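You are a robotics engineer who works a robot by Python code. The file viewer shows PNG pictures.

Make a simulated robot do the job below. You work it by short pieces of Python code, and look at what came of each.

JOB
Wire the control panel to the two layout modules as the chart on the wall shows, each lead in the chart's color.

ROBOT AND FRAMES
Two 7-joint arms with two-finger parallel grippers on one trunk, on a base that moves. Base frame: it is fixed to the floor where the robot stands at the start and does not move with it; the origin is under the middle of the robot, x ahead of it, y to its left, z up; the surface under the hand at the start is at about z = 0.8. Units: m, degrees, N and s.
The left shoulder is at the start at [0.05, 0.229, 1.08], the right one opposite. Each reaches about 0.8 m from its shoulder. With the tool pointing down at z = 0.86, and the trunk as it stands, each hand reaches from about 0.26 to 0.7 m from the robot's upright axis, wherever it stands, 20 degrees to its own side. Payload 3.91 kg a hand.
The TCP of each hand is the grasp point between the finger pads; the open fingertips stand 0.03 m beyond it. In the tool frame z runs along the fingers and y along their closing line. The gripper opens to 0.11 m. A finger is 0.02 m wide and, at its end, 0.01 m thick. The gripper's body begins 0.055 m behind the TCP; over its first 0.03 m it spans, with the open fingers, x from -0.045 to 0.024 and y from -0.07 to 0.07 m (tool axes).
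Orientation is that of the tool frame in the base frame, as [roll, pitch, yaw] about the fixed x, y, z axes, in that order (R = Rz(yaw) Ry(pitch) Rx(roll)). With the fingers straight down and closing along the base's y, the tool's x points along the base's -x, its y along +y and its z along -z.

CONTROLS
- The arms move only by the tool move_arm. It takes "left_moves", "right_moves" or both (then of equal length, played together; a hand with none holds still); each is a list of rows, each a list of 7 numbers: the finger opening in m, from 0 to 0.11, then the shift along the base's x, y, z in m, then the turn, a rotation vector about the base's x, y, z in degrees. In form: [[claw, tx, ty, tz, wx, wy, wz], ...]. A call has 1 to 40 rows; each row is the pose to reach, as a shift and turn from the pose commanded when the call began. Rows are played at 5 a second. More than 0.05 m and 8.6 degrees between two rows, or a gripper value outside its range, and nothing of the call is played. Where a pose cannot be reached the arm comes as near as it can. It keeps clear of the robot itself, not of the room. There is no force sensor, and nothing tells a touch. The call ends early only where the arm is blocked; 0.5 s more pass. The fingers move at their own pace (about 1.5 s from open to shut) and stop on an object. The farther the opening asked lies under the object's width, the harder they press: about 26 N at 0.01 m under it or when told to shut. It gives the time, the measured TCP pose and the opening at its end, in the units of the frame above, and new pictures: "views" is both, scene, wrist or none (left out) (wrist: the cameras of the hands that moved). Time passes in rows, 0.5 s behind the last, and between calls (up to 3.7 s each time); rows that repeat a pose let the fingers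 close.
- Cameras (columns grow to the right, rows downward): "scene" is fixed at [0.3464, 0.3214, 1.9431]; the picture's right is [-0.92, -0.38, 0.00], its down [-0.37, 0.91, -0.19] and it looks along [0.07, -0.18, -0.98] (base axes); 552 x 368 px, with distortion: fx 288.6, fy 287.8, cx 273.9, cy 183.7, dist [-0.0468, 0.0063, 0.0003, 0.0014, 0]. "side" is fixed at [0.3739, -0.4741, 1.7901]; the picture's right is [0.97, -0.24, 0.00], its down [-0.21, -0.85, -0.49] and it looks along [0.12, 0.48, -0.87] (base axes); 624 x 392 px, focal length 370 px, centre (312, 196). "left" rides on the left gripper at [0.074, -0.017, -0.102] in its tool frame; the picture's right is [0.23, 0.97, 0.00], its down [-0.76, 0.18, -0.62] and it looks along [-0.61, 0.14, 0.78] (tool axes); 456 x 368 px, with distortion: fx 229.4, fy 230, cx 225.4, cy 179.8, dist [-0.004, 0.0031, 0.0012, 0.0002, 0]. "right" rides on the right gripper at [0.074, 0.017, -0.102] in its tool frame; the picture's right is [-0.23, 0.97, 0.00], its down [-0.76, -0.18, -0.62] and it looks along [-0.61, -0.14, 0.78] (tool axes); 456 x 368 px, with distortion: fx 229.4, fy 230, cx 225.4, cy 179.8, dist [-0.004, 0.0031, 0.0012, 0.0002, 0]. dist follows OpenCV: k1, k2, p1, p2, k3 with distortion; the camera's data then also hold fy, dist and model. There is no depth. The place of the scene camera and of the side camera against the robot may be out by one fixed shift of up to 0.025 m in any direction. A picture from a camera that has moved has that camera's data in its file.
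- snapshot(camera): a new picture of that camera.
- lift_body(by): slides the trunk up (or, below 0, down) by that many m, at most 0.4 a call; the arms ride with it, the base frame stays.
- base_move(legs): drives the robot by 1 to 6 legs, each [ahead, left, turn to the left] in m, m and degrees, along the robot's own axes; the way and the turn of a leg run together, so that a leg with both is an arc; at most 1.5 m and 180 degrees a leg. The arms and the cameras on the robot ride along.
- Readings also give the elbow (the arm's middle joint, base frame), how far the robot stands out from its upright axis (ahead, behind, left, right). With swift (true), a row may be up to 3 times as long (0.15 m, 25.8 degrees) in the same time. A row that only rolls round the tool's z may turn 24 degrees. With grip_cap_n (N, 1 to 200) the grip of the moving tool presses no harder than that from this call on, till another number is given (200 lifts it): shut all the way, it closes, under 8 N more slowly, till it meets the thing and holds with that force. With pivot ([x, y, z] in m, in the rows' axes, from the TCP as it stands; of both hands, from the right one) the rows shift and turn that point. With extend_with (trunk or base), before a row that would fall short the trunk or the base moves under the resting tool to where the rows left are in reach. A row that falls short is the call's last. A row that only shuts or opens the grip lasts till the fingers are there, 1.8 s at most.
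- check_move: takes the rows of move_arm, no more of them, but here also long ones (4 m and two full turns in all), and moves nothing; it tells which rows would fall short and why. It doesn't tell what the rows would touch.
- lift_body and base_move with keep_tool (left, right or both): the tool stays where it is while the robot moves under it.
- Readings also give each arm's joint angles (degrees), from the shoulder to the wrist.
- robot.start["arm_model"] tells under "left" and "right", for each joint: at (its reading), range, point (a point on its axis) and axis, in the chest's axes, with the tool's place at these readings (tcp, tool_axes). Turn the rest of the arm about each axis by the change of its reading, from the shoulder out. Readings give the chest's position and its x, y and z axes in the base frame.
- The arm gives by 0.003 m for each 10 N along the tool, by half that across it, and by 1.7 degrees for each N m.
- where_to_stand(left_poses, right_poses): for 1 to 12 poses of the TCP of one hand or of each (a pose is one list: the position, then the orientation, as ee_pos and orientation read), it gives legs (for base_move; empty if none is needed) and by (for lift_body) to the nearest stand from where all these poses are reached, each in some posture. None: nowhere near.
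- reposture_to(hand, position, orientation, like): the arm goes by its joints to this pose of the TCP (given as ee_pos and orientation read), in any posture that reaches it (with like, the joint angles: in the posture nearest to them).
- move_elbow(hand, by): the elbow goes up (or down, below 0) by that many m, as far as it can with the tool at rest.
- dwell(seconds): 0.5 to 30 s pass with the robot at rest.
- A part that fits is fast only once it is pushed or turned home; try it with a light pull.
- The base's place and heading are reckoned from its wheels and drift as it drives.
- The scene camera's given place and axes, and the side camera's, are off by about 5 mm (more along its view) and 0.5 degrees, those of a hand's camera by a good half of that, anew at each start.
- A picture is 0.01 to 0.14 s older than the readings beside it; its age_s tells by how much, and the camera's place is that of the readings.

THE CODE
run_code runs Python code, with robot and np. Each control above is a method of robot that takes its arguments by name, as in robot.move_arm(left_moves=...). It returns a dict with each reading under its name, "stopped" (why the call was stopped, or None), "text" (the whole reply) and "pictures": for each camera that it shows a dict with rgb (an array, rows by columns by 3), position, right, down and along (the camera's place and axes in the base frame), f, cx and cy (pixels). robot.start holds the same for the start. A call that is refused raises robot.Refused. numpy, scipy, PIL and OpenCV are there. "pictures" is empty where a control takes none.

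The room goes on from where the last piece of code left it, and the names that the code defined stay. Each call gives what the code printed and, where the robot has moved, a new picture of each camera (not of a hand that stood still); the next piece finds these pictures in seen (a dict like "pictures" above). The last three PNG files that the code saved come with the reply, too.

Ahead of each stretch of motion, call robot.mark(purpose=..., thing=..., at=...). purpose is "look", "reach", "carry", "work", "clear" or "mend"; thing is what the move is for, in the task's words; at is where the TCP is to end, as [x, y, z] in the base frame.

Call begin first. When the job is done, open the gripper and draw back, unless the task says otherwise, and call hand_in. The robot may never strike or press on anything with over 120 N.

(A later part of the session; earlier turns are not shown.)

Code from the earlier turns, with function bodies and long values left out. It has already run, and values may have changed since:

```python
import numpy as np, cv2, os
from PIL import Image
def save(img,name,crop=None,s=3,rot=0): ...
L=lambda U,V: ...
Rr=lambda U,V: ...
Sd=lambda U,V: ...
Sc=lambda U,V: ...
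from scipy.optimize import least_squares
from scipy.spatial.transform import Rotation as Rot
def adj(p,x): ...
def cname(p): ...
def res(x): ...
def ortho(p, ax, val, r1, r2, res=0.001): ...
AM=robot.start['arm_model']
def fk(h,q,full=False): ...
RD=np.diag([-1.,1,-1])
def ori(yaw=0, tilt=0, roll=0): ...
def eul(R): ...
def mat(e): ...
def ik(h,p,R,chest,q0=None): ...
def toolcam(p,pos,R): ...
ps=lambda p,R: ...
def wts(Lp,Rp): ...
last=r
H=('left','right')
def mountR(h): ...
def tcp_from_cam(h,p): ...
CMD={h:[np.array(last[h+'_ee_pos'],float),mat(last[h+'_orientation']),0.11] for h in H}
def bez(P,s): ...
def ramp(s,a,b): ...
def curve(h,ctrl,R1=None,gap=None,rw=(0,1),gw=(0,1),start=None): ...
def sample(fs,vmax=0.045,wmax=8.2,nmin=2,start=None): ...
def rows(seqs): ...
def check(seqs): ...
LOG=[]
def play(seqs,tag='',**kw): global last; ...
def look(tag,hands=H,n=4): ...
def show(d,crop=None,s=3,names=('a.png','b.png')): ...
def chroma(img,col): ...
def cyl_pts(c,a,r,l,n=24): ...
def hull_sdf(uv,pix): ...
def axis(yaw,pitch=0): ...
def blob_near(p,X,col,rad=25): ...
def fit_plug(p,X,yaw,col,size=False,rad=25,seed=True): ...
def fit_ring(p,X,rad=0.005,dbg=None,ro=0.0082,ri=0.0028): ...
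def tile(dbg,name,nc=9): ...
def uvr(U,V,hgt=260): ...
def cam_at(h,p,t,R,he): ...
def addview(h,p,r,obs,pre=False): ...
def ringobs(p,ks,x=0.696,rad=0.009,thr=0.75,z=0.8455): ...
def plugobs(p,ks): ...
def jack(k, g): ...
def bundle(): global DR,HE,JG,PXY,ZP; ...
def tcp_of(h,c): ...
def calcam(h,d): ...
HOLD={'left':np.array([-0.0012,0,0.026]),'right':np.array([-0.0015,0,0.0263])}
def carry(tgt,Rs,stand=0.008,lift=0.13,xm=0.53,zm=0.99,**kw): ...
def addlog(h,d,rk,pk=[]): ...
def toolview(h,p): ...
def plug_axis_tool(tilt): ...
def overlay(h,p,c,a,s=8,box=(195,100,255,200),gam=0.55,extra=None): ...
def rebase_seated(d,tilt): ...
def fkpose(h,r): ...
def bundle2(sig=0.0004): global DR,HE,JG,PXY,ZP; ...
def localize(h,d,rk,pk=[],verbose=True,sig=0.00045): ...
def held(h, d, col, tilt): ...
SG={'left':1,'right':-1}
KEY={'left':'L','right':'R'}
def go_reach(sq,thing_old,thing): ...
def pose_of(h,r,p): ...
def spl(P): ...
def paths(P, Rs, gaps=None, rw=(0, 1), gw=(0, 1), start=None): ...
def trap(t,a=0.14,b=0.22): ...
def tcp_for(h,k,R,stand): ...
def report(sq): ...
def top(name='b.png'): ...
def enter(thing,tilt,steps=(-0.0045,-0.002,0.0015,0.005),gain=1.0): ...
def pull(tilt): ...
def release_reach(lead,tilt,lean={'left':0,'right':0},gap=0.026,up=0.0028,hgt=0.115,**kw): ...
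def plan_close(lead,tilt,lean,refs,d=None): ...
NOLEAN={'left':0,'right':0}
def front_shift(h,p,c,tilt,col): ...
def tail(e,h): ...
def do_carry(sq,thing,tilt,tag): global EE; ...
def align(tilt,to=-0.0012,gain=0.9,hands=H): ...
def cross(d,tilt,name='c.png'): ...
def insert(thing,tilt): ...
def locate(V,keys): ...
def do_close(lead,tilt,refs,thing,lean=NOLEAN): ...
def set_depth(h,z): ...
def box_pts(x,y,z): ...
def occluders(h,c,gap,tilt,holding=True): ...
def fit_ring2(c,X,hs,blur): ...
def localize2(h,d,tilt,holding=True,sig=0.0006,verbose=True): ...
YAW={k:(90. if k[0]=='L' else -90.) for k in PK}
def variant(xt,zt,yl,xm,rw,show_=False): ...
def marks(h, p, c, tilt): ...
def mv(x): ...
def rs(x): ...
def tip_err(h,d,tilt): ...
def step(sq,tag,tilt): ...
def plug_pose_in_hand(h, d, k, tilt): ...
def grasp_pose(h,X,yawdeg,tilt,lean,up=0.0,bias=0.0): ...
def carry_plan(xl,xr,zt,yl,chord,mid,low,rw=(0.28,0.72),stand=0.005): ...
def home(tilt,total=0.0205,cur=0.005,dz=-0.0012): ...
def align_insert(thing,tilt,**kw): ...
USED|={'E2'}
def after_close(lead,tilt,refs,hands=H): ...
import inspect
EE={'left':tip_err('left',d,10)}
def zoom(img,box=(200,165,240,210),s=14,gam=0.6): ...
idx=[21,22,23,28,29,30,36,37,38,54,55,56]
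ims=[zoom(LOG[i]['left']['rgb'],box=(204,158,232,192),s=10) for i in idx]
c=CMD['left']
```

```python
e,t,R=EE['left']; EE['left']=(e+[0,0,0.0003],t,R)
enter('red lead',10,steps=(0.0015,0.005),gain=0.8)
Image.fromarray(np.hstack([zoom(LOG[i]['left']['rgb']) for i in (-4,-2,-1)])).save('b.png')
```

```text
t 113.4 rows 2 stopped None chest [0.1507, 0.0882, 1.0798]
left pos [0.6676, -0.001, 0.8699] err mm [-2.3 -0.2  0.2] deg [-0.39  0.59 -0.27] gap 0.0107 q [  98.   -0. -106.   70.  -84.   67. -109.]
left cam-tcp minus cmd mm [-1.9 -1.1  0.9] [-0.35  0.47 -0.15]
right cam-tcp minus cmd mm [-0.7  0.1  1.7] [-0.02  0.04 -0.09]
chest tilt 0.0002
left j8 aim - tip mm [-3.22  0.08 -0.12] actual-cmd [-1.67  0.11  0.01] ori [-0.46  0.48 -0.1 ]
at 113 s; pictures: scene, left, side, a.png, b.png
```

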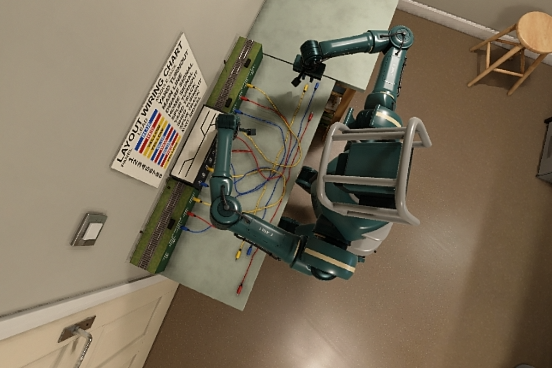

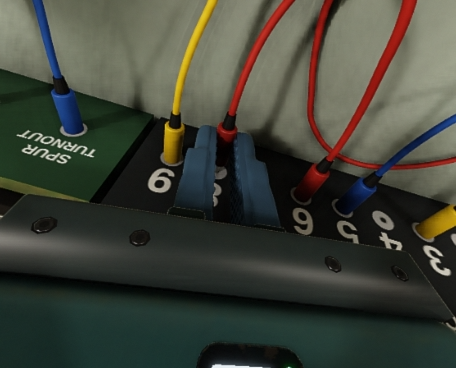

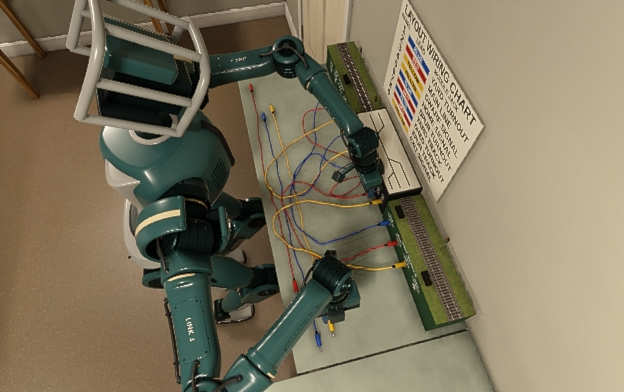

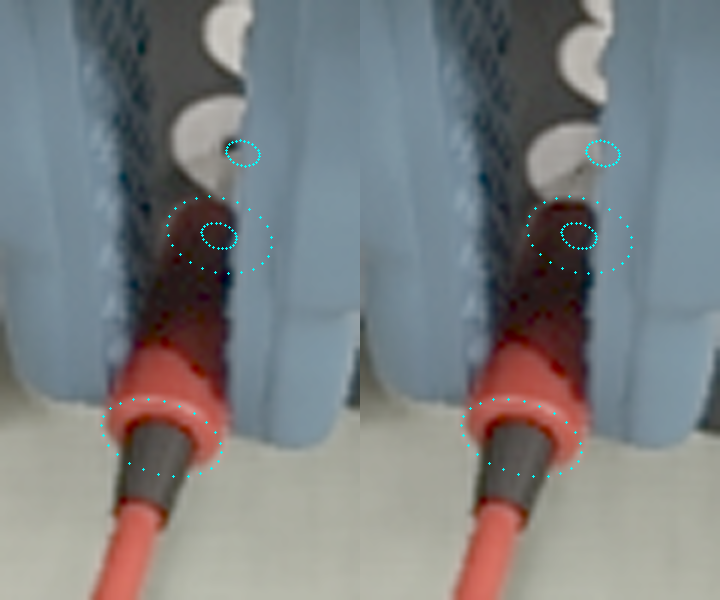

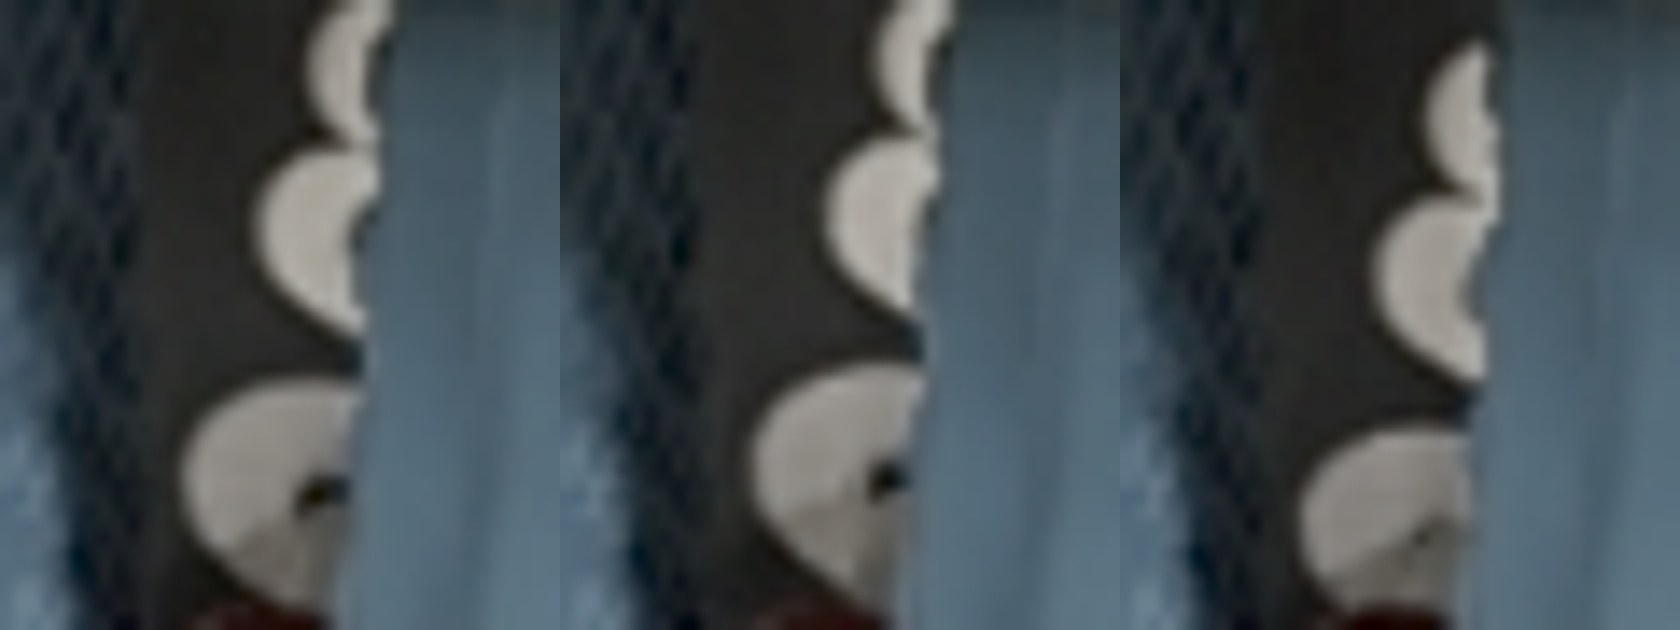

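```python
robot.mark(purpose='work',thing='red lead',at=[float(v) for v in EE['left'][1]+[0.011,0,0]])
c=CMD['left']
d=step({'left':[(c[0]+[0.004,0,-0.0003],c[1],0.0),(c[0]+[0.008,0,-0.0006],c[1],0.0)]},'mid',10)
for i in (53,54,56,-2,-1): print(LOG[i]['tag'],[np.round(m[1],2) for m in marks('left',LOG[i]['left'],HOLD['left']-[0.0002,0,0.0012],10)])
```

```text
t 114.1 rows 2 stopped None chest [0.1495, 0.0884, 1.0794]
left pos [0.6714, -0.0007, 0.8696] err mm [-6.5  0.1  0.5] deg [-0.39  0.69 -0.47] gap 0.0107 q [  97.   -1. -106.   68.  -83.   67. -111.]
left cam-tcp minus cmd mm [-3.3 -0.3  2. ] [-0.25  0.6  -0.26]
right cam-tcp minus cmd mm [-1.   0.5  0.8] [ 0.05 -0.   -0.08]
chest tilt 0.001
left j8 aim - tip mm [-8.26  0.12 -0.03] actual-cmd [-4.53  0.16  0.62] ori [-0.46  0.66 -0.25]
grip r5 [array([235.25, 103.49]), array([227.72, 130.47]), array([220.09, 166.63])]
pre-ins r5 j8 [array([231.75, 115.52]), array([227.74, 130.39]), array([218.57, 171.62])]
enter [array([231.77, 115.44]), array([227.74, 130.39]), array([220.04, 166.78])]
enter [array([231.77, 115.44]), array([227.74, 130.39]), array([220.14, 166.47])]
mid [array([231.75, 115.52]), array([227.74, 130.39]), array([220.17, 166.36])]
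at 114 s; pictures: scene, left, side, a.png
```

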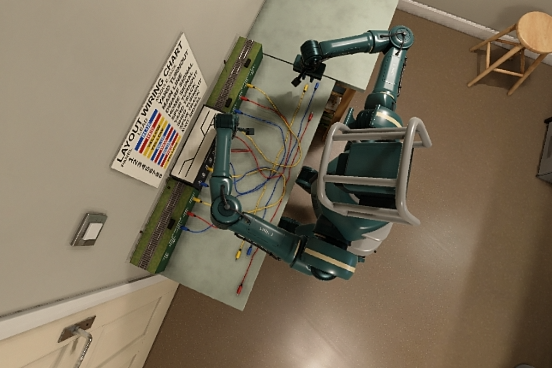

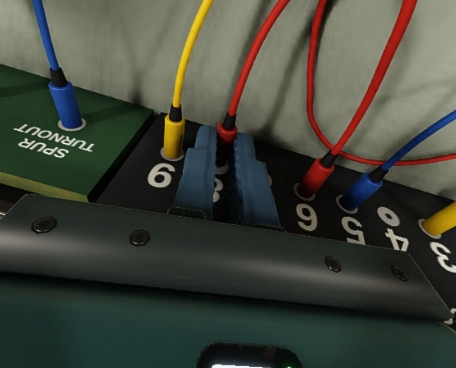

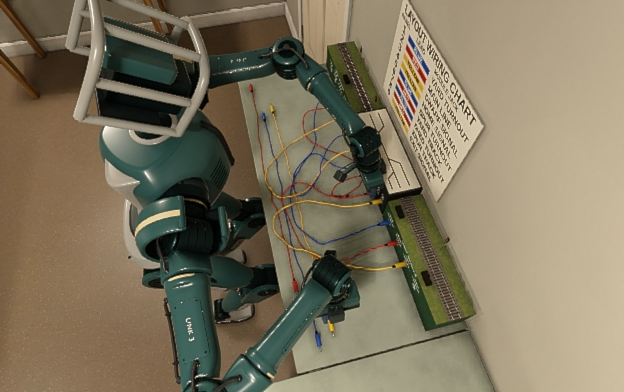

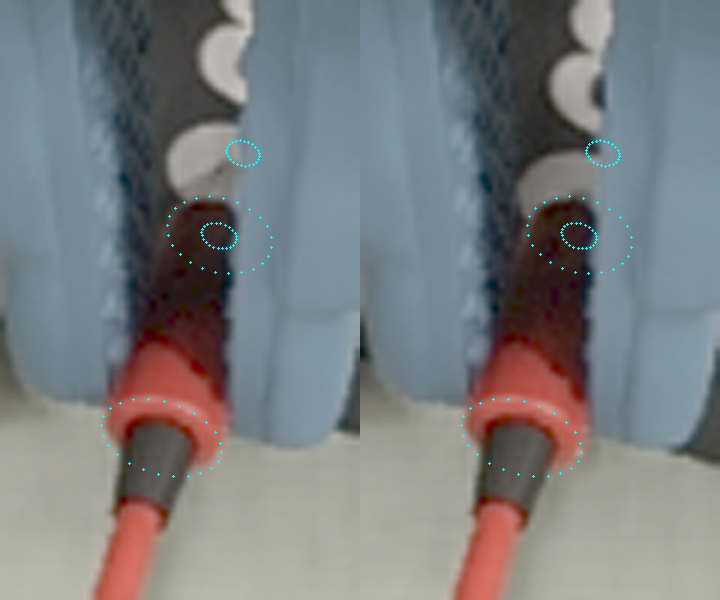

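```python
c=CMD['left']
d=step({'left':[(c[0]+[0.004,0,-0.0003],c[1],0.0),(c[0]+[0.0078,0,-0.0005],c[1],0.0)]},'home',10)
for i in (-2,-1): print(LOG[i]['tag'],[np.round(m[1],2) for m in marks('left',LOG[i]['left'],HOLD['left']-[0.0002,0,0.0012],10)])
Image.fromarray(np.hstack([zoom(LOG[i]['left']['rgb'],box=(200,150,240,195),s=10) for i in (24,31,42,-1)])).save('b.png')
```

```text
t 114.8 rows 2 stopped None chest [0.149, 0.0886, 1.0794]
left pos [0.6793, -0.0016, 0.8706] err mm [-6.4 -0.8  2. ] deg [-0.29  0.9  -0.35] gap 0.0107 q [  96.   -2. -105.   66.  -83.   68. -112.]
left cam-tcp minus cmd mm [-5.9 -1.   1.1] [-0.35  0.78 -0.27]
right cam-tcp minus cmd mm [-1.3  0.7  1.1] [ 0.04 -0.04 -0.08]
chest tilt 0.0017
left j8 aim - tip mm [-13.71   0.03   0.12] actual-cmd [-6.76  0.28  1.11] ori [-0.44  0.9  -0.33]
mid [array([231.75, 115.52]), array([227.74, 130.39]), array([220.17, 166.36])]
home [array([231.75, 115.52]), array([227.74, 130.39]), array([218.34, 172.37])]
at 115 s; pictures: scene, left, side, a.png, b.png
```

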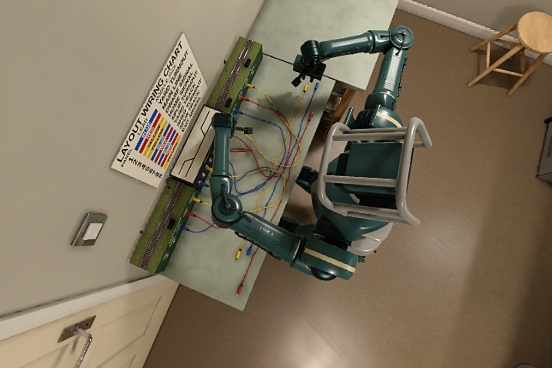

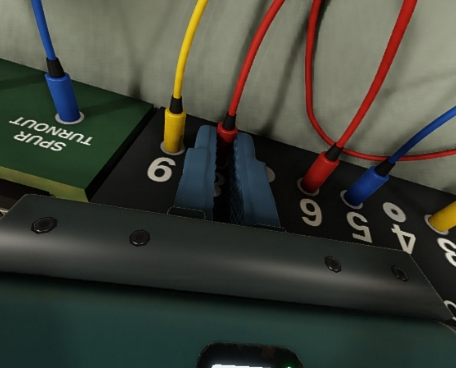

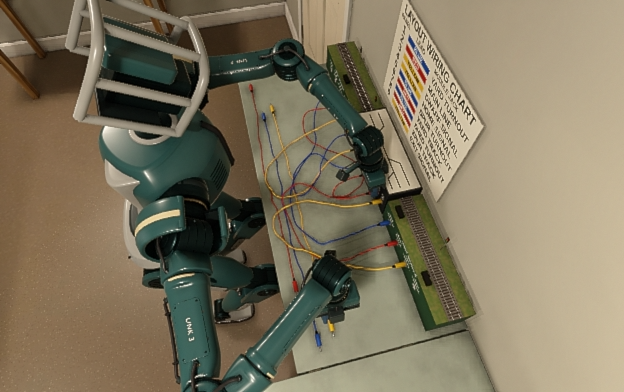

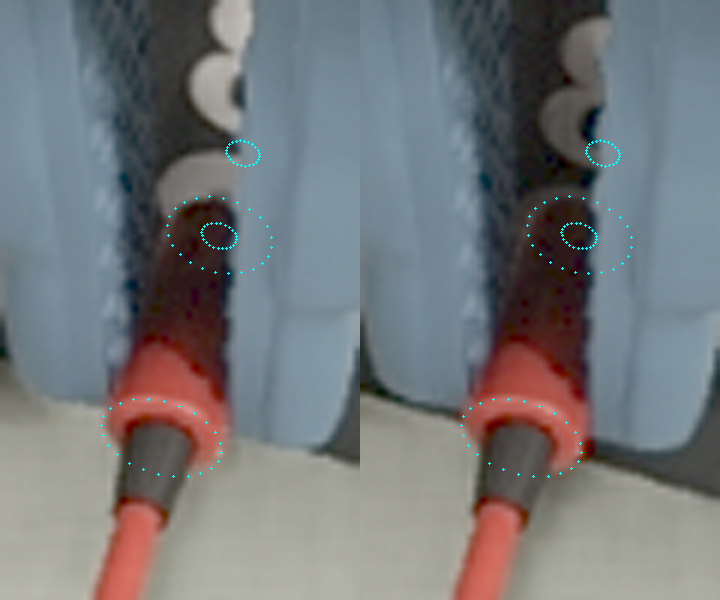

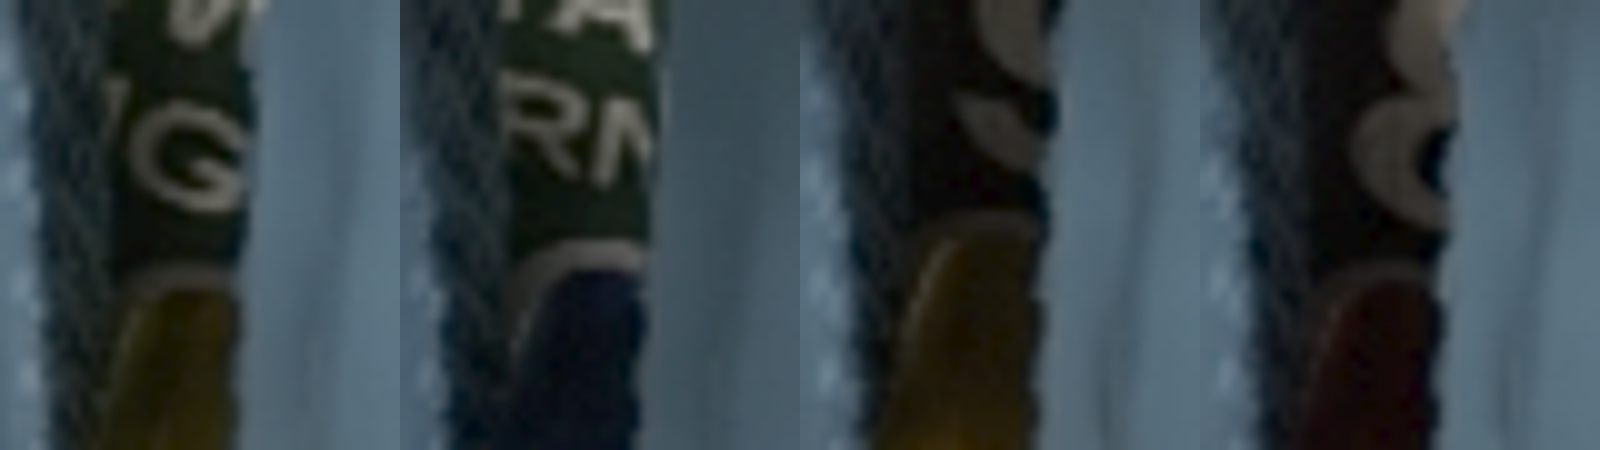

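```python
pull(10)
Image.fromarray(np.hstack([zoom(LOG[i]['left']['rgb'],box=(200,150,240,195),s=10) for i in (25,32,-2,-1)])).save('b.png')
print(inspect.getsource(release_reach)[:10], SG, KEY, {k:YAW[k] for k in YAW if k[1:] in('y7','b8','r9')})
```

```text
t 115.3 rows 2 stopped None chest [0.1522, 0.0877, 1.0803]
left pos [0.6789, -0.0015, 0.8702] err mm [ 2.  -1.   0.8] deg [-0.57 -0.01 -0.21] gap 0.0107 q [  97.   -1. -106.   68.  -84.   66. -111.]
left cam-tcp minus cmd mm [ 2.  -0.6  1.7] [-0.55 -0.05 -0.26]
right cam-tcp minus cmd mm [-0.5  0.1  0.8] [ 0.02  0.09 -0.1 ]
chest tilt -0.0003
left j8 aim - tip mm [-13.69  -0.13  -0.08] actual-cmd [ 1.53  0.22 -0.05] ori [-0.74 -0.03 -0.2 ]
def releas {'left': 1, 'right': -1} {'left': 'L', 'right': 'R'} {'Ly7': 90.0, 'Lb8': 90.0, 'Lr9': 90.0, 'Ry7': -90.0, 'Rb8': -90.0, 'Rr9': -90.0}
at 115 s; pictures: scene, side, a.png, b.png
```

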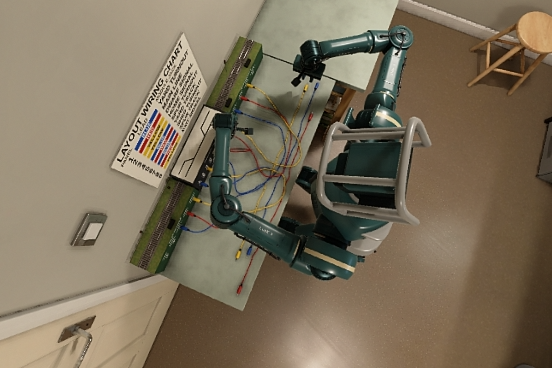

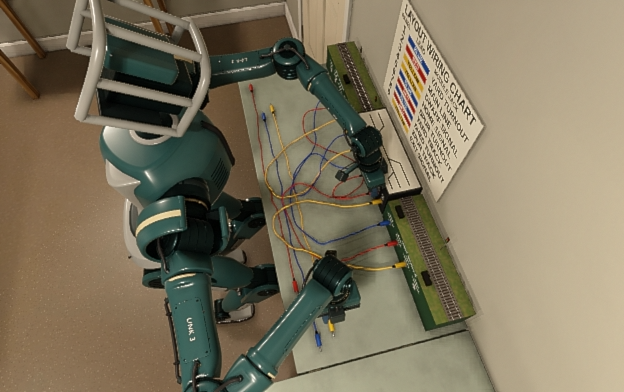

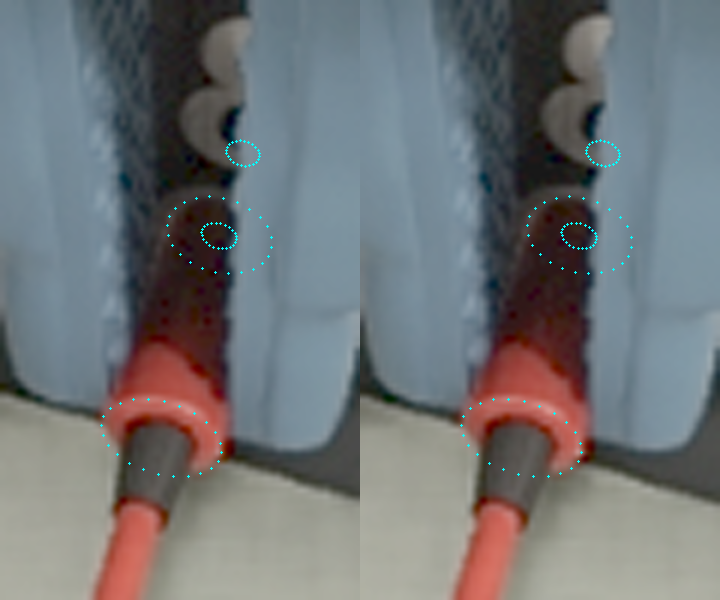

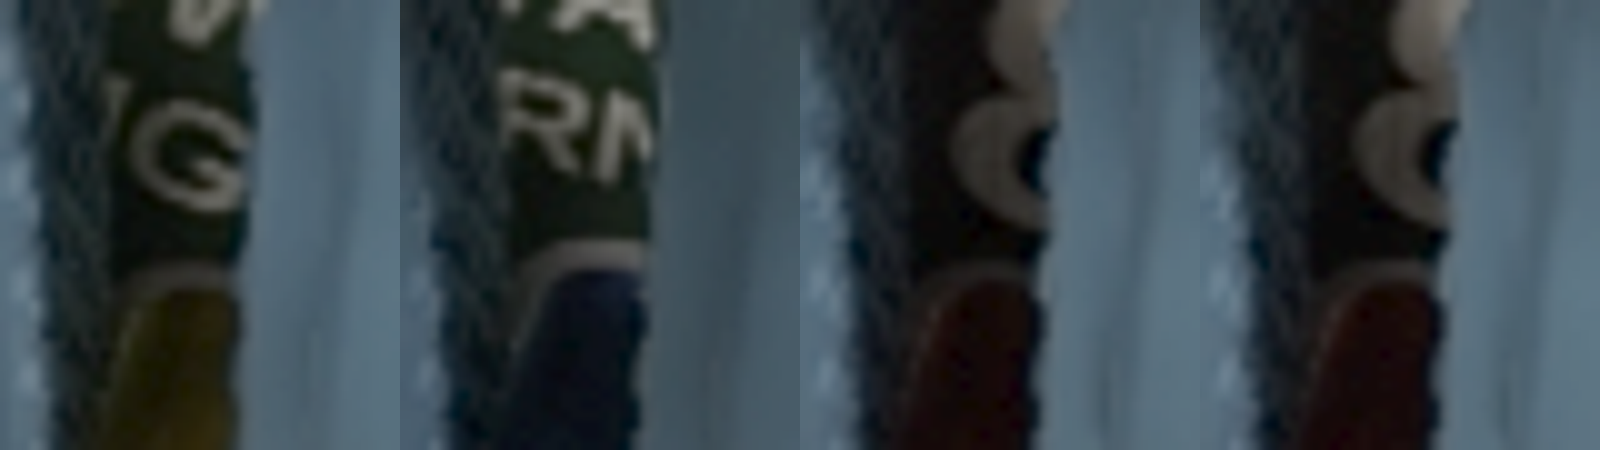

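```python
USED|={'j8'}
import json
am=robot.start['arm_model']; print(json.dumps(am)[:3000])
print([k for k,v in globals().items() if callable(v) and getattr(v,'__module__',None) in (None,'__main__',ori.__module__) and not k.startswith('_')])
print({k:v for k,v in last.items() if k not in('pictures','text')})
```

```text
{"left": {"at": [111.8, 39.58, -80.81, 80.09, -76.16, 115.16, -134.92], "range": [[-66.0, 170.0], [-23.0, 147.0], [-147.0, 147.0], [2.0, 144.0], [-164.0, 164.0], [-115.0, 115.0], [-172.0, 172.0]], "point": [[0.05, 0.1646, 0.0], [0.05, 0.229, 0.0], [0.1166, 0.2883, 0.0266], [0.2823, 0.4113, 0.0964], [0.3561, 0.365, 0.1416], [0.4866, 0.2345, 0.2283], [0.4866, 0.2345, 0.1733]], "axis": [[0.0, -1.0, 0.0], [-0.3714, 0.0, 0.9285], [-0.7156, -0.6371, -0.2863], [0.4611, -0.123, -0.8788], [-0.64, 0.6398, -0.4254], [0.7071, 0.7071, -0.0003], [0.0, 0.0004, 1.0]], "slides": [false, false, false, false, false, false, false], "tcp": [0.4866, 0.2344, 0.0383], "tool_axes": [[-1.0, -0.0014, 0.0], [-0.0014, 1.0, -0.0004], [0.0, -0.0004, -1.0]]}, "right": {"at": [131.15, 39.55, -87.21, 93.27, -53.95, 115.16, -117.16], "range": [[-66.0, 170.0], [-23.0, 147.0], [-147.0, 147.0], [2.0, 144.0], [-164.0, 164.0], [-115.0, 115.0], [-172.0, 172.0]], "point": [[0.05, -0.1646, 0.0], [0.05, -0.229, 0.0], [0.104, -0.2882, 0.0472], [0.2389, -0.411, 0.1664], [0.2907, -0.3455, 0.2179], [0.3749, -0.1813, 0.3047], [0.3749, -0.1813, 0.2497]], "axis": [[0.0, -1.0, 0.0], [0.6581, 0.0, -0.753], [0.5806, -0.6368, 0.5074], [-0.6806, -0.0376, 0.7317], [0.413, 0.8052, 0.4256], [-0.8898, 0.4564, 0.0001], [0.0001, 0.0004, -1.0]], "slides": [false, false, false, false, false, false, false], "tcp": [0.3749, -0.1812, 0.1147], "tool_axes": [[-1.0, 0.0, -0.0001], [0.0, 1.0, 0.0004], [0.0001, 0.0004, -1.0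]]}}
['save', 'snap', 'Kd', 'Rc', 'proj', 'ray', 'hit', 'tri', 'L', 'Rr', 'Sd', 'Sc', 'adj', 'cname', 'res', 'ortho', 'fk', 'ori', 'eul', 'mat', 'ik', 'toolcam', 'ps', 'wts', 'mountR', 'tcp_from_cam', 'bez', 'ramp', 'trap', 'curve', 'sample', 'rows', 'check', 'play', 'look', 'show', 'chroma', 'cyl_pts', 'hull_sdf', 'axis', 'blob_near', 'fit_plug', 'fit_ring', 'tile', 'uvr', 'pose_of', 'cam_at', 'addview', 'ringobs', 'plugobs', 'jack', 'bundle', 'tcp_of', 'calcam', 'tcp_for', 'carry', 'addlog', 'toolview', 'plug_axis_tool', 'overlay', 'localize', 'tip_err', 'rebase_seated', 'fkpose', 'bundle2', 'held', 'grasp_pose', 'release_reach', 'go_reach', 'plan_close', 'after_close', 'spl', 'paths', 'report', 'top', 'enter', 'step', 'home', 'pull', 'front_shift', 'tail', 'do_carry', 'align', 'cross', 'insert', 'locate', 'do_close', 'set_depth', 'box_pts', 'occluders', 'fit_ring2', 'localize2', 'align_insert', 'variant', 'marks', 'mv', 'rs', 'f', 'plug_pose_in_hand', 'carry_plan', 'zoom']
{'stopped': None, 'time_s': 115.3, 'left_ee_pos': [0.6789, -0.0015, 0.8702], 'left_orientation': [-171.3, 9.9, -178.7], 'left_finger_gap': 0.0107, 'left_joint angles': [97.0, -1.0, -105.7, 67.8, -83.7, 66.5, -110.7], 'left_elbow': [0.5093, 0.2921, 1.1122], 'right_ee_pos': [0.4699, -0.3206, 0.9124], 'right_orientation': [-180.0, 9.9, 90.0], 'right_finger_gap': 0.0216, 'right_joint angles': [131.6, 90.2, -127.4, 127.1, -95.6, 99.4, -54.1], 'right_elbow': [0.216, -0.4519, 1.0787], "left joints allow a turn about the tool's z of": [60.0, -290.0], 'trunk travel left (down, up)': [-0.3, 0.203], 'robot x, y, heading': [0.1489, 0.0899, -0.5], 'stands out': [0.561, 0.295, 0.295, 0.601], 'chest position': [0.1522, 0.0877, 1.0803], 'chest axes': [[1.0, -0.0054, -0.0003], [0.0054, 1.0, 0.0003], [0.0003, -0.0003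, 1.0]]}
at 115 s; pictures: none, as the robot has not moved
```

```python
V=top('b.png'); locate(V,['Ly7','Ry7','Lb8','Rb8','Lr9','Rr9'])
```

```text
Ly7 [array([-0.8, -0.1]), array([-0.2,  4.1])]
Ry7 [None, array([-3.6, -7.8])]
Lb8 [array([-1.5, -0.1]), array([-1.4,  3.2])]
Rb8 [None, array([-3.8, -1.7])]
Lr9 [array([-1.2, -2.1]), array([-0.5, -0.7])]
Rr9 [array([-2.4, -2.3]), array([-3.3, -1.9])]
at 115 s; pictures: b.png
```

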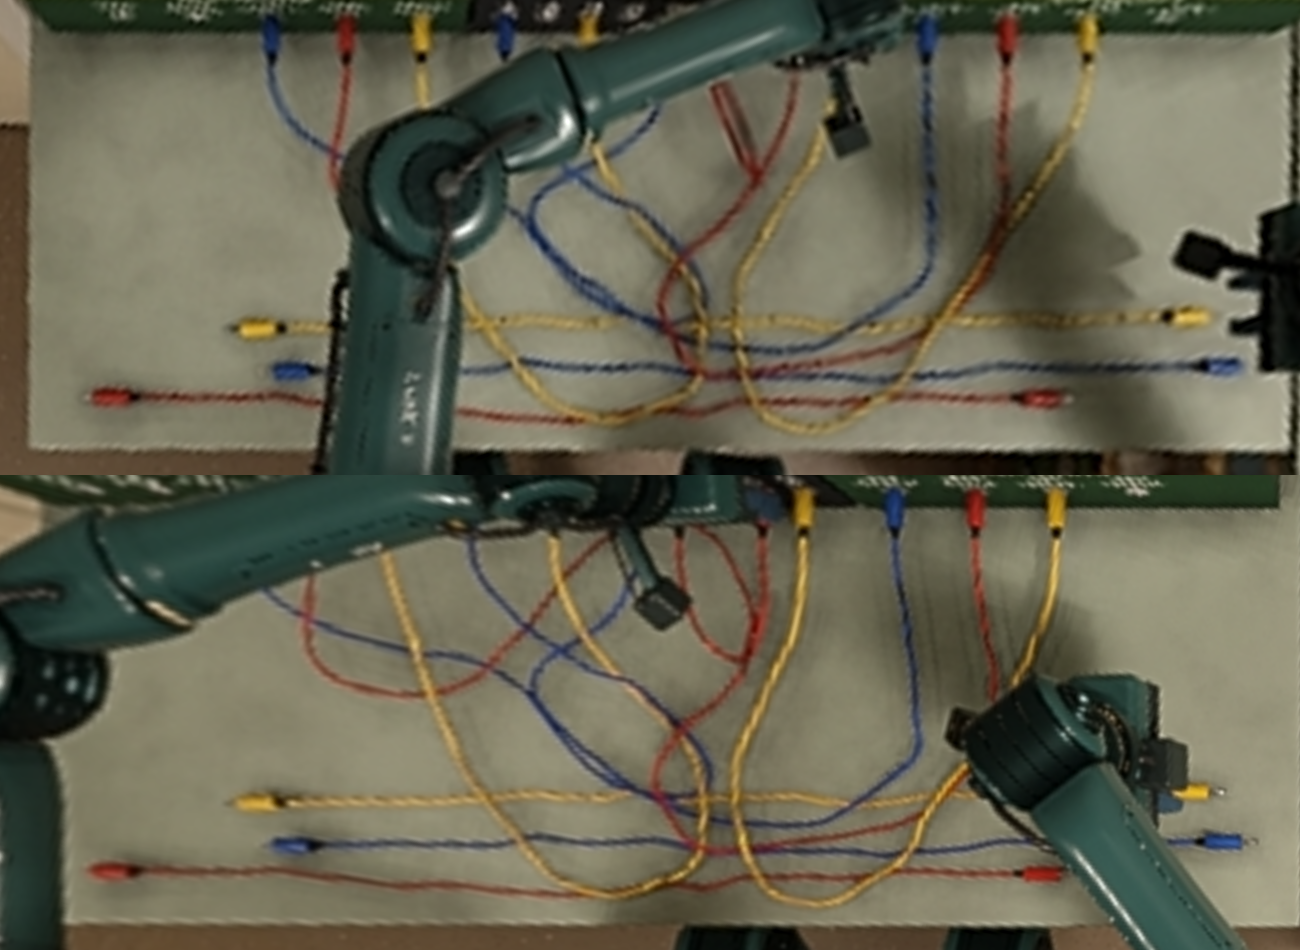

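```python
def ikb(h,p,R,chest,q0):
    rg=np.array(AM[h]['range']); q0=np.clip(np.array(q0,float),rg[:,0]+1,rg[:,1]-1)
    def f(q):
        T,Rt=fk(h,q); return np.r_[(T+chest-p)*1000,Rot.from_matrix(Rt@R.T).as_rotvec()*200,((q-rg.mean(1))/(rg[:,1]-rg[:,0])*2)**3*0.3]
    s=least_squares(f,q0,bounds=(rg[:,0],rg[:,1])); return s.x,np.linalg.norm(s.fun[:6]),min((s.x-rg[:,0]).min(),(rg[:,1]-s.x).min())
HN=np.array([0,0,0.026])
def jp(k,R): return jack(k,JG)-np.array([0.014,0,0])-R@HN
poses=[]
for k in ('y7','b8','r9'):
    for h in H:
        T,R=grasp_pose(h,PXY[KEY[h]+k],YAW[KEY[h]+k],10,0); poses.append((h,'g'+k,T,R))
for k,(xl,yl,xr,yr,z) in {'y7':(0.45,0.42,0.45,-0.24,1.18),'b8':(0.43,0.33,0.43,-0.33,1.17),'r9':(0.41,0.5,0.41,-0.16,1.15)}.items():
    poses.append(('left','top'+k,np.array([xl,yl,z]),ori(90,10))); poses.append(('right','top'+k,np.array([xr,yr,z]),ori(-90,10)))
for h,k,r in (('left','W2',0),('right','j4',8),('left','j7',-8),('right','E4',0),('left','W1',0),('right','j2',10)):
    R=ori(0,10,r); poses.append((h,k,jp(k,R),R))
Q0={'left':[110,45,-126,123,-93,74,-15],'right':[131,90,-127,127,-95,99,-54]}
for ch in ((0.152,0.088,1.08),(0.152,0.088,1.2),(0.08,0.088,1.08),(0.08,0.088,1.18)):
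    print('chest',ch)
    for h,n,T,R in poses:
        q0=Q0[h] if n[0] in 'gt' else [97,10,-105,70,-84,66,-110]
        q,e_,m=ikb(h,T,R,np.array(ch),q0); print('  ',h[0],n,np.round(q).astype(int),'err',round(e_,1),'margin',round(m))
```

```text
chest (0.152, 0.088, 1.08)
   l gy7 [  77   78  -90  135 -107   91  -32] err 0.0 margin 9
   r gy7 [  38   89  -51  126 -106   86  -52] err 0.0 margin 18
   l gb8 [  77   77  -92  143 -108   93  -23] err 0.0 margin 1
   r gb8 [  8 110 -34 130 -99  64 -53] err 0.0 margin 14
   l gr9 [  19  112  -47  134 -101   63  -53] err 0.0 margin 10
   r gr9 [ 126   69 -147  144 -103   77  -18] err 9.8 margin 0
   l topy7 [ 170   58 -130  109  -53  115  -48] err 8.3 margin 0
   r topy7 [ 170   57 -130  110  -52  115  -48] err 6.2 margin 0
   l topb8 [ 153   52 -105  116  -45  115  -26] err 0.0 margin 0
   r topb8 [ 170   67 -134  106  -65  115  -59] err 61.3 margin 0
   l topr9 [ 170   71 -133  114  -64  115  -53] err 68.3 margin 0
   r topr9 [ 151   57 -101  122  -44  115  -22] err 0.0 margin 0
   l W2 [  88   61  -92   88  -95   77 -152] err 0.0 margin 20
   r j4 [  91    9  -97   77  -94   73 -111] err 0.0 margin 32
   l j7 [  91    5  -97   73  -94   73 -111] err 0.0 margin 28
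   r E4 [  88   61  -92   87  -95   77 -154] err 0.0 margin 18
   l W1 [  87   64  -90   82  -94   77 -162] err 0.0 margin 10
   r j2 [  90   -1  -95   66  -94   72 -111] err 0.0 margin 22
chest (0.152, 0.088, 1.2)
   l gy7 [  53   71  -87  124 -125   79  -30] err 0.0 margin 20
   r gy7 [  40   81  -72  116 -120   72  -48] err 0.0 margin 28
   l gb8 [  51   70  -90  131 -129   82  -22] err 0.0 margin 13
   r gb8 [  14   89  -52  120 -121   64  -49] err 0.0 margin 24
   l gr9 [   6   94  -50  124 -123   59  -45] err 0.0 margin 20
   r gr9 [  47   72  -88  134 -132   82  -21] err 0.0 margin 10
   l topy7 [ 137   75 -105  127  -67  115  -37] err 0.0 margin 0
   r topy7 [ 136   74 -103  127  -67  115  -36] err 0.0 margin 0
   l topb8 [ 134   60 -100  134  -58  105  -18] err 0.0 margin 10
   r topb8 [ 25 124 -10 125 -64  91 -67] err 0.0 margin 19
   l topr9 [ 31 124 -17 131 -66  89 -65] err 0.0 margin 13
   r topr9 [131  64 -98 139 -59 105 -15] err 0.0 margin 5
   l W2 [  73   57  -92   81 -102   64 -152] err 0.0 margin 20
   r j4 [  77    7  -98   70 -106   65 -113] err 0.0 margin 30
   l j7 [  76    3  -98   65 -105   66 -113] err 0.0 margin 26
   r E4 [  73   57  -92   80 -101   64 -154] err 0.0 margin 18
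   l W1 [  71   60  -89   75  -98   63 -163] err 0.0 margin 9
   r j2 [  75   -3  -96   58 -105   64 -114] err 0.0 margin 20
chest (0.08, 0.088, 1.08)
   l gy7 [  86   68  -98  120 -103   89  -37] err 0.0 margin 24
   r gy7 [  78   78  -87  111 -104   88  -55] err 0.0 margin 27
   l gb8 [  86   68  -99  128 -104   90  -29] err 0.0 margin 16
   r gb8 [  58   87  -69  117 -105   86  -59] err 0.0 margin 27
   l gr9 [-13 108 -10 122 -96  66 -54] err 0.0 margin 22
   r gr9 [  84   70  -98  132 -105   91  -27] err 0.0 margin 12
   l topy7 [ 155   53 -122   97  -60  115  -54] err 0.0 margin 0
   r topy7 [ 155   52 -121   97  -60  115  -53] err 0.0 margin 0
   l topb8 [ 147   46 -108  104  -53  113  -35] err 0.0 margin 2
   r topb8 [ 170   60 -140   96  -65  115  -68] err 0.0 margin 0
   l topr9 [ 170   65 -139  103  -66  115  -63] err 8.7 margin 0
   r topr9 [ 145   51 -106  111  -53  113  -32] err 0.0 margin 2
   l W2 [  89   47  -93   65  -92   77 -162] err 0.0 margin 10
   r j4 [  89    1  -94   51  -91   74 -128] err 0.0 margin 24
   l j7 [  88   -5  -93   45  -92   74 -129] err 0.0 margin 18
   r E4 [  89   48  -93   64  -92   77 -163] err 0.0 margin 9
   l W1 [  88   49  -91   57  -91   77 -172] err 0.0 margin 0
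   r j2 [  87  -12  -91   35  -92   73 -132] err 0.0 margin 11
chest (0.08, 0.088, 1.18)
   l gy7 [  67   64  -93  113 -116   80  -36] err 0.0 margin 31
   r gy7 [  60   72  -84  105 -113   76  -53] err 0.0 margin 39
   l gb8 [  65   64  -95  121 -119   82  -28] err 0.0 margin 23
   r gb8 [  47   81  -74  110 -115   73  -56] err 0.0 margin 34
   l gr9 [  37   85  -66  115 -116   72  -54] err 0.0 margin 29
   r gr9 [  63   66  -94  124 -121   82  -26] err 0.0 margin 20
   l topy7 [ 136   64 -109  111  -71  111  -45] err 0.0 margin 4
   r topy7 [ 136   63 -109  111  -70  111  -44] err 0.0 margin 4
   l topb8 [ 135   53 -107  118  -63  104  -28] err 0.0 margin 11
   r topb8 [ 147   76 -120  110  -78  115  -59] err 0.0 margin 0
   l topr9 [ 149   81 -122  117  -79  115  -57] err 0.0 margin 0
   r topr9 [ 133   57 -105  124  -64  104  -25] err 0.0 margin 11
   l W2 [  77   44  -92   59  -96   67 -163] err 0.0 margin 9
   r j4 [  78   -3  -94   43  -98   66 -132] err 0.0 margin 20
   l j7 [  77   -8  -93   37  -98   66 -133] err 0.0 margin 15
   r E4 [  77   44  -91   58  -95   67 -165] err 0.0 margin 7
   l W1 [  79   46  -95   53  -90   64 -172] err 3.8 margin 0
   r j2 [  76  -18  -91   21  -97   65 -139] err 0.0 margin 5
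at 115 s; pictures: none, as the robot has not moved
```

```python
d=LOG[-1]
t,R=localize('right',d,[],[],sig=0.0004); X,yw,_,e_=fit_plug(d['cright'],PXY['Ry7'],np.radians(YAW['Ry7']),'y'); print(t-CMD['right'][0],X,X-PXY['Ry7'],np.degrees(yw),e_)
sq=release_reach('y7',10,up=0.0045)
n=len(sq['left']); T,Rt=grasp_pose('right',PXY['Ry7'],-90,10,0,0.0045); p=CMD['right'][0]; m=6
sq['right']=[(p,CMD['right'][1],0.022)]*(n-m)+[(p+(T-p)*trap((i+1)/m,0.25,0.45),Rt,0.022+0.004*min(1,(i+1)/3)) for i in range(m)]
report(sq); check(sq)
save(d['right']['rgb'],'a.png',None,2,180)
```

```text
[-0.0008  0.0003  0.0006] [ 0.4707 -0.33    0.8079] [-0.0002 -0.0023  0.    ] -90.6748934881016 0.19852369319797544
[ 0.677 -0.     0.869] [ 0.471 -0.322  0.912] sep 0.384 yaw 1.0
[0.675 0.001 0.877] [ 0.471 -0.322  0.912] sep 0.383 yaw 1.0
[0.666 0.01  0.898] [ 0.471 -0.322  0.912] sep 0.385 yaw 1.0
[0.648 0.034 0.924] [ 0.471 -0.322  0.912] sep 0.397 yaw 1.0
[0.628 0.065 0.941] [ 0.471 -0.322  0.912] sep 0.418 yaw 4.0
[0.61  0.097 0.951] [ 0.471 -0.322  0.912] sep 0.442 yaw 12.0
[0.59  0.135 0.957] [ 0.471 -0.322  0.912] sep 0.474 yaw 20.0
[0.571 0.174 0.961] [ 0.471 -0.322  0.912] sep 0.508 yaw 27.0
[0.552 0.213 0.962] [ 0.471 -0.322  0.912] sep 0.543 yaw 34.0
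[0.534 0.253 0.961] [ 0.471 -0.322  0.912] sep 0.58 yaw 41.0
[0.516 0.292 0.957] [ 0.471 -0.322  0.912] sep 0.616 yaw 49.0
[0.501 0.324 0.951] [ 0.471 -0.322  0.912] sep 0.648 yaw 57.0
[0.489 0.349 0.942] [ 0.471 -0.322  0.912] sep 0.672 yaw 65.0
[0.48  0.368 0.932] [ 0.471 -0.322  0.912] sep 0.69 yaw 72.0
[0.473 0.382 0.921] [ 0.471 -0.322  0.906] sep 0.704 yaw 80.0
[0.468 0.392 0.91 ] [ 0.471 -0.322  0.888] sep 0.713 yaw 88.0
[0.461 0.404 0.883] [ 0.471 -0.322  0.868] sep 0.726 yaw 90.0
[0.459 0.407 0.857] [ 0.471 -0.322  0.851] sep 0.729 yaw 90.0
[0.459 0.408 0.842] [ 0.471 -0.322  0.84 ] sep 0.729 yaw 90.0
[0.459 0.408 0.836] [ 0.471 -0.322  0.836] sep 0.729 yaw 90.0
every row is in reach
at 115 s; pictures: scene, side, a.png
```

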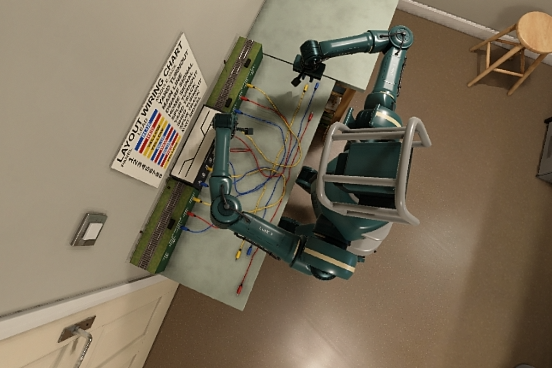

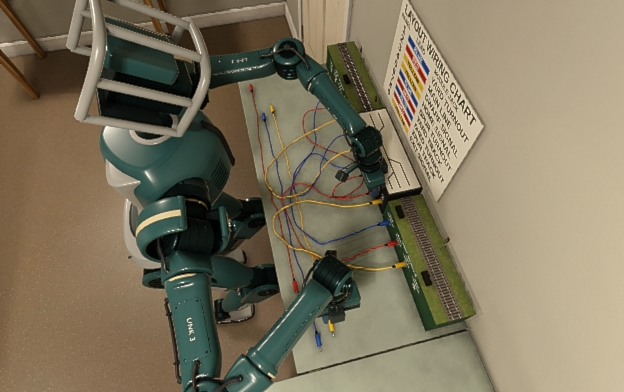

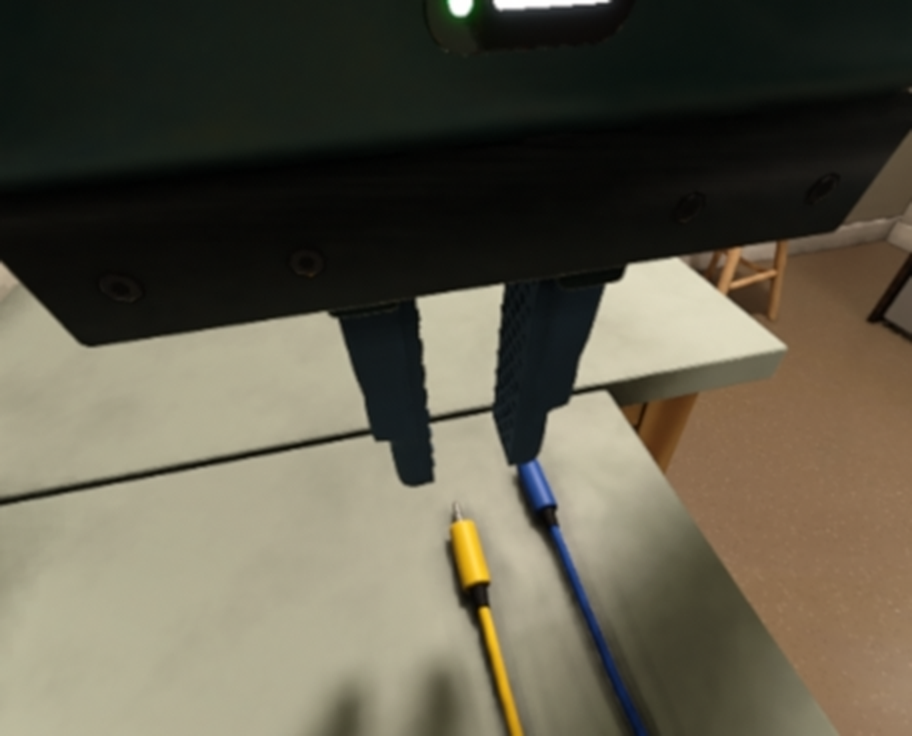

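```python
dhov=d; 
go_reach(sq,'red lead','yellow lead')
d=look('at y7'); show(d,None,2)
refs={'left':([],[]),'right':([],[])}
c0={h:CMD[h][0].copy() for h in H}
sqc=plan_close('y7',10,NOLEAN,refs)
for h in H: CMD[h][0]=c0[h]
```

```text
t 115.9 rows 1 stopped None chest [0.1517, 0.088, 1.0804]
left pos [0.6755, 0.0019, 0.869] err mm [-1.4  2.4 -0.4] deg [-0.08 -0.   -0.22] gap 0.0197 q [  97.   -1. -106.   68.  -84.   67. -110.]
right pos [0.4696, -0.3202, 0.9128] err mm [-1.3  1.4  0.8] deg [-0.   -0.1   0.02] gap 0.0216 q [ 132.   90. -127.  127.  -96.   99.  -54.]
t 120.2 rows 19 stopped None chest [0.1514, 0.089, 1.0787]
left pos [0.4582, 0.4108, 0.8366] err mm [-1.1  3.1  0.1] deg [-0.1  -0.1   0.08] gap 0.0259 q [ 109.   77. -124.  136. -103.   85.  -30.]
right pos [0.4699, -0.3196, 0.8371] err mm [-1.   2.   0.6] deg [ 0.1  0.  -0. ] gap 0.0265 q [ 122.   89. -134.  126. -104.   86.  -52.]
left cam-tcp minus cmd mm [0.6 1.5 2. ] [ 0.1  -0.24  0.08]
right cam-tcp minus cmd mm [-0.5 -0.1  0.4] [-0.06  0.09 -0.1 ]
left plug [0.4585 0.4142 0.8079] moved [-0.7  0.4  0. ] yaw 91.3 fit 0.275 corr mm [-0.2 -2.  -4.7] act-cmd [-0.4  2.4  0.2]
right plug [ 0.4705 -0.3305  0.8079] moved [-0.4 -2.8  0. ] yaw -89.7 fit 0.312 corr mm [ 0.3 -4.4 -4.8] act-cmd [-0.7  1.5  0.3]
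at 120 s; pictures: scene, right, left, side, a.png, b.png
```

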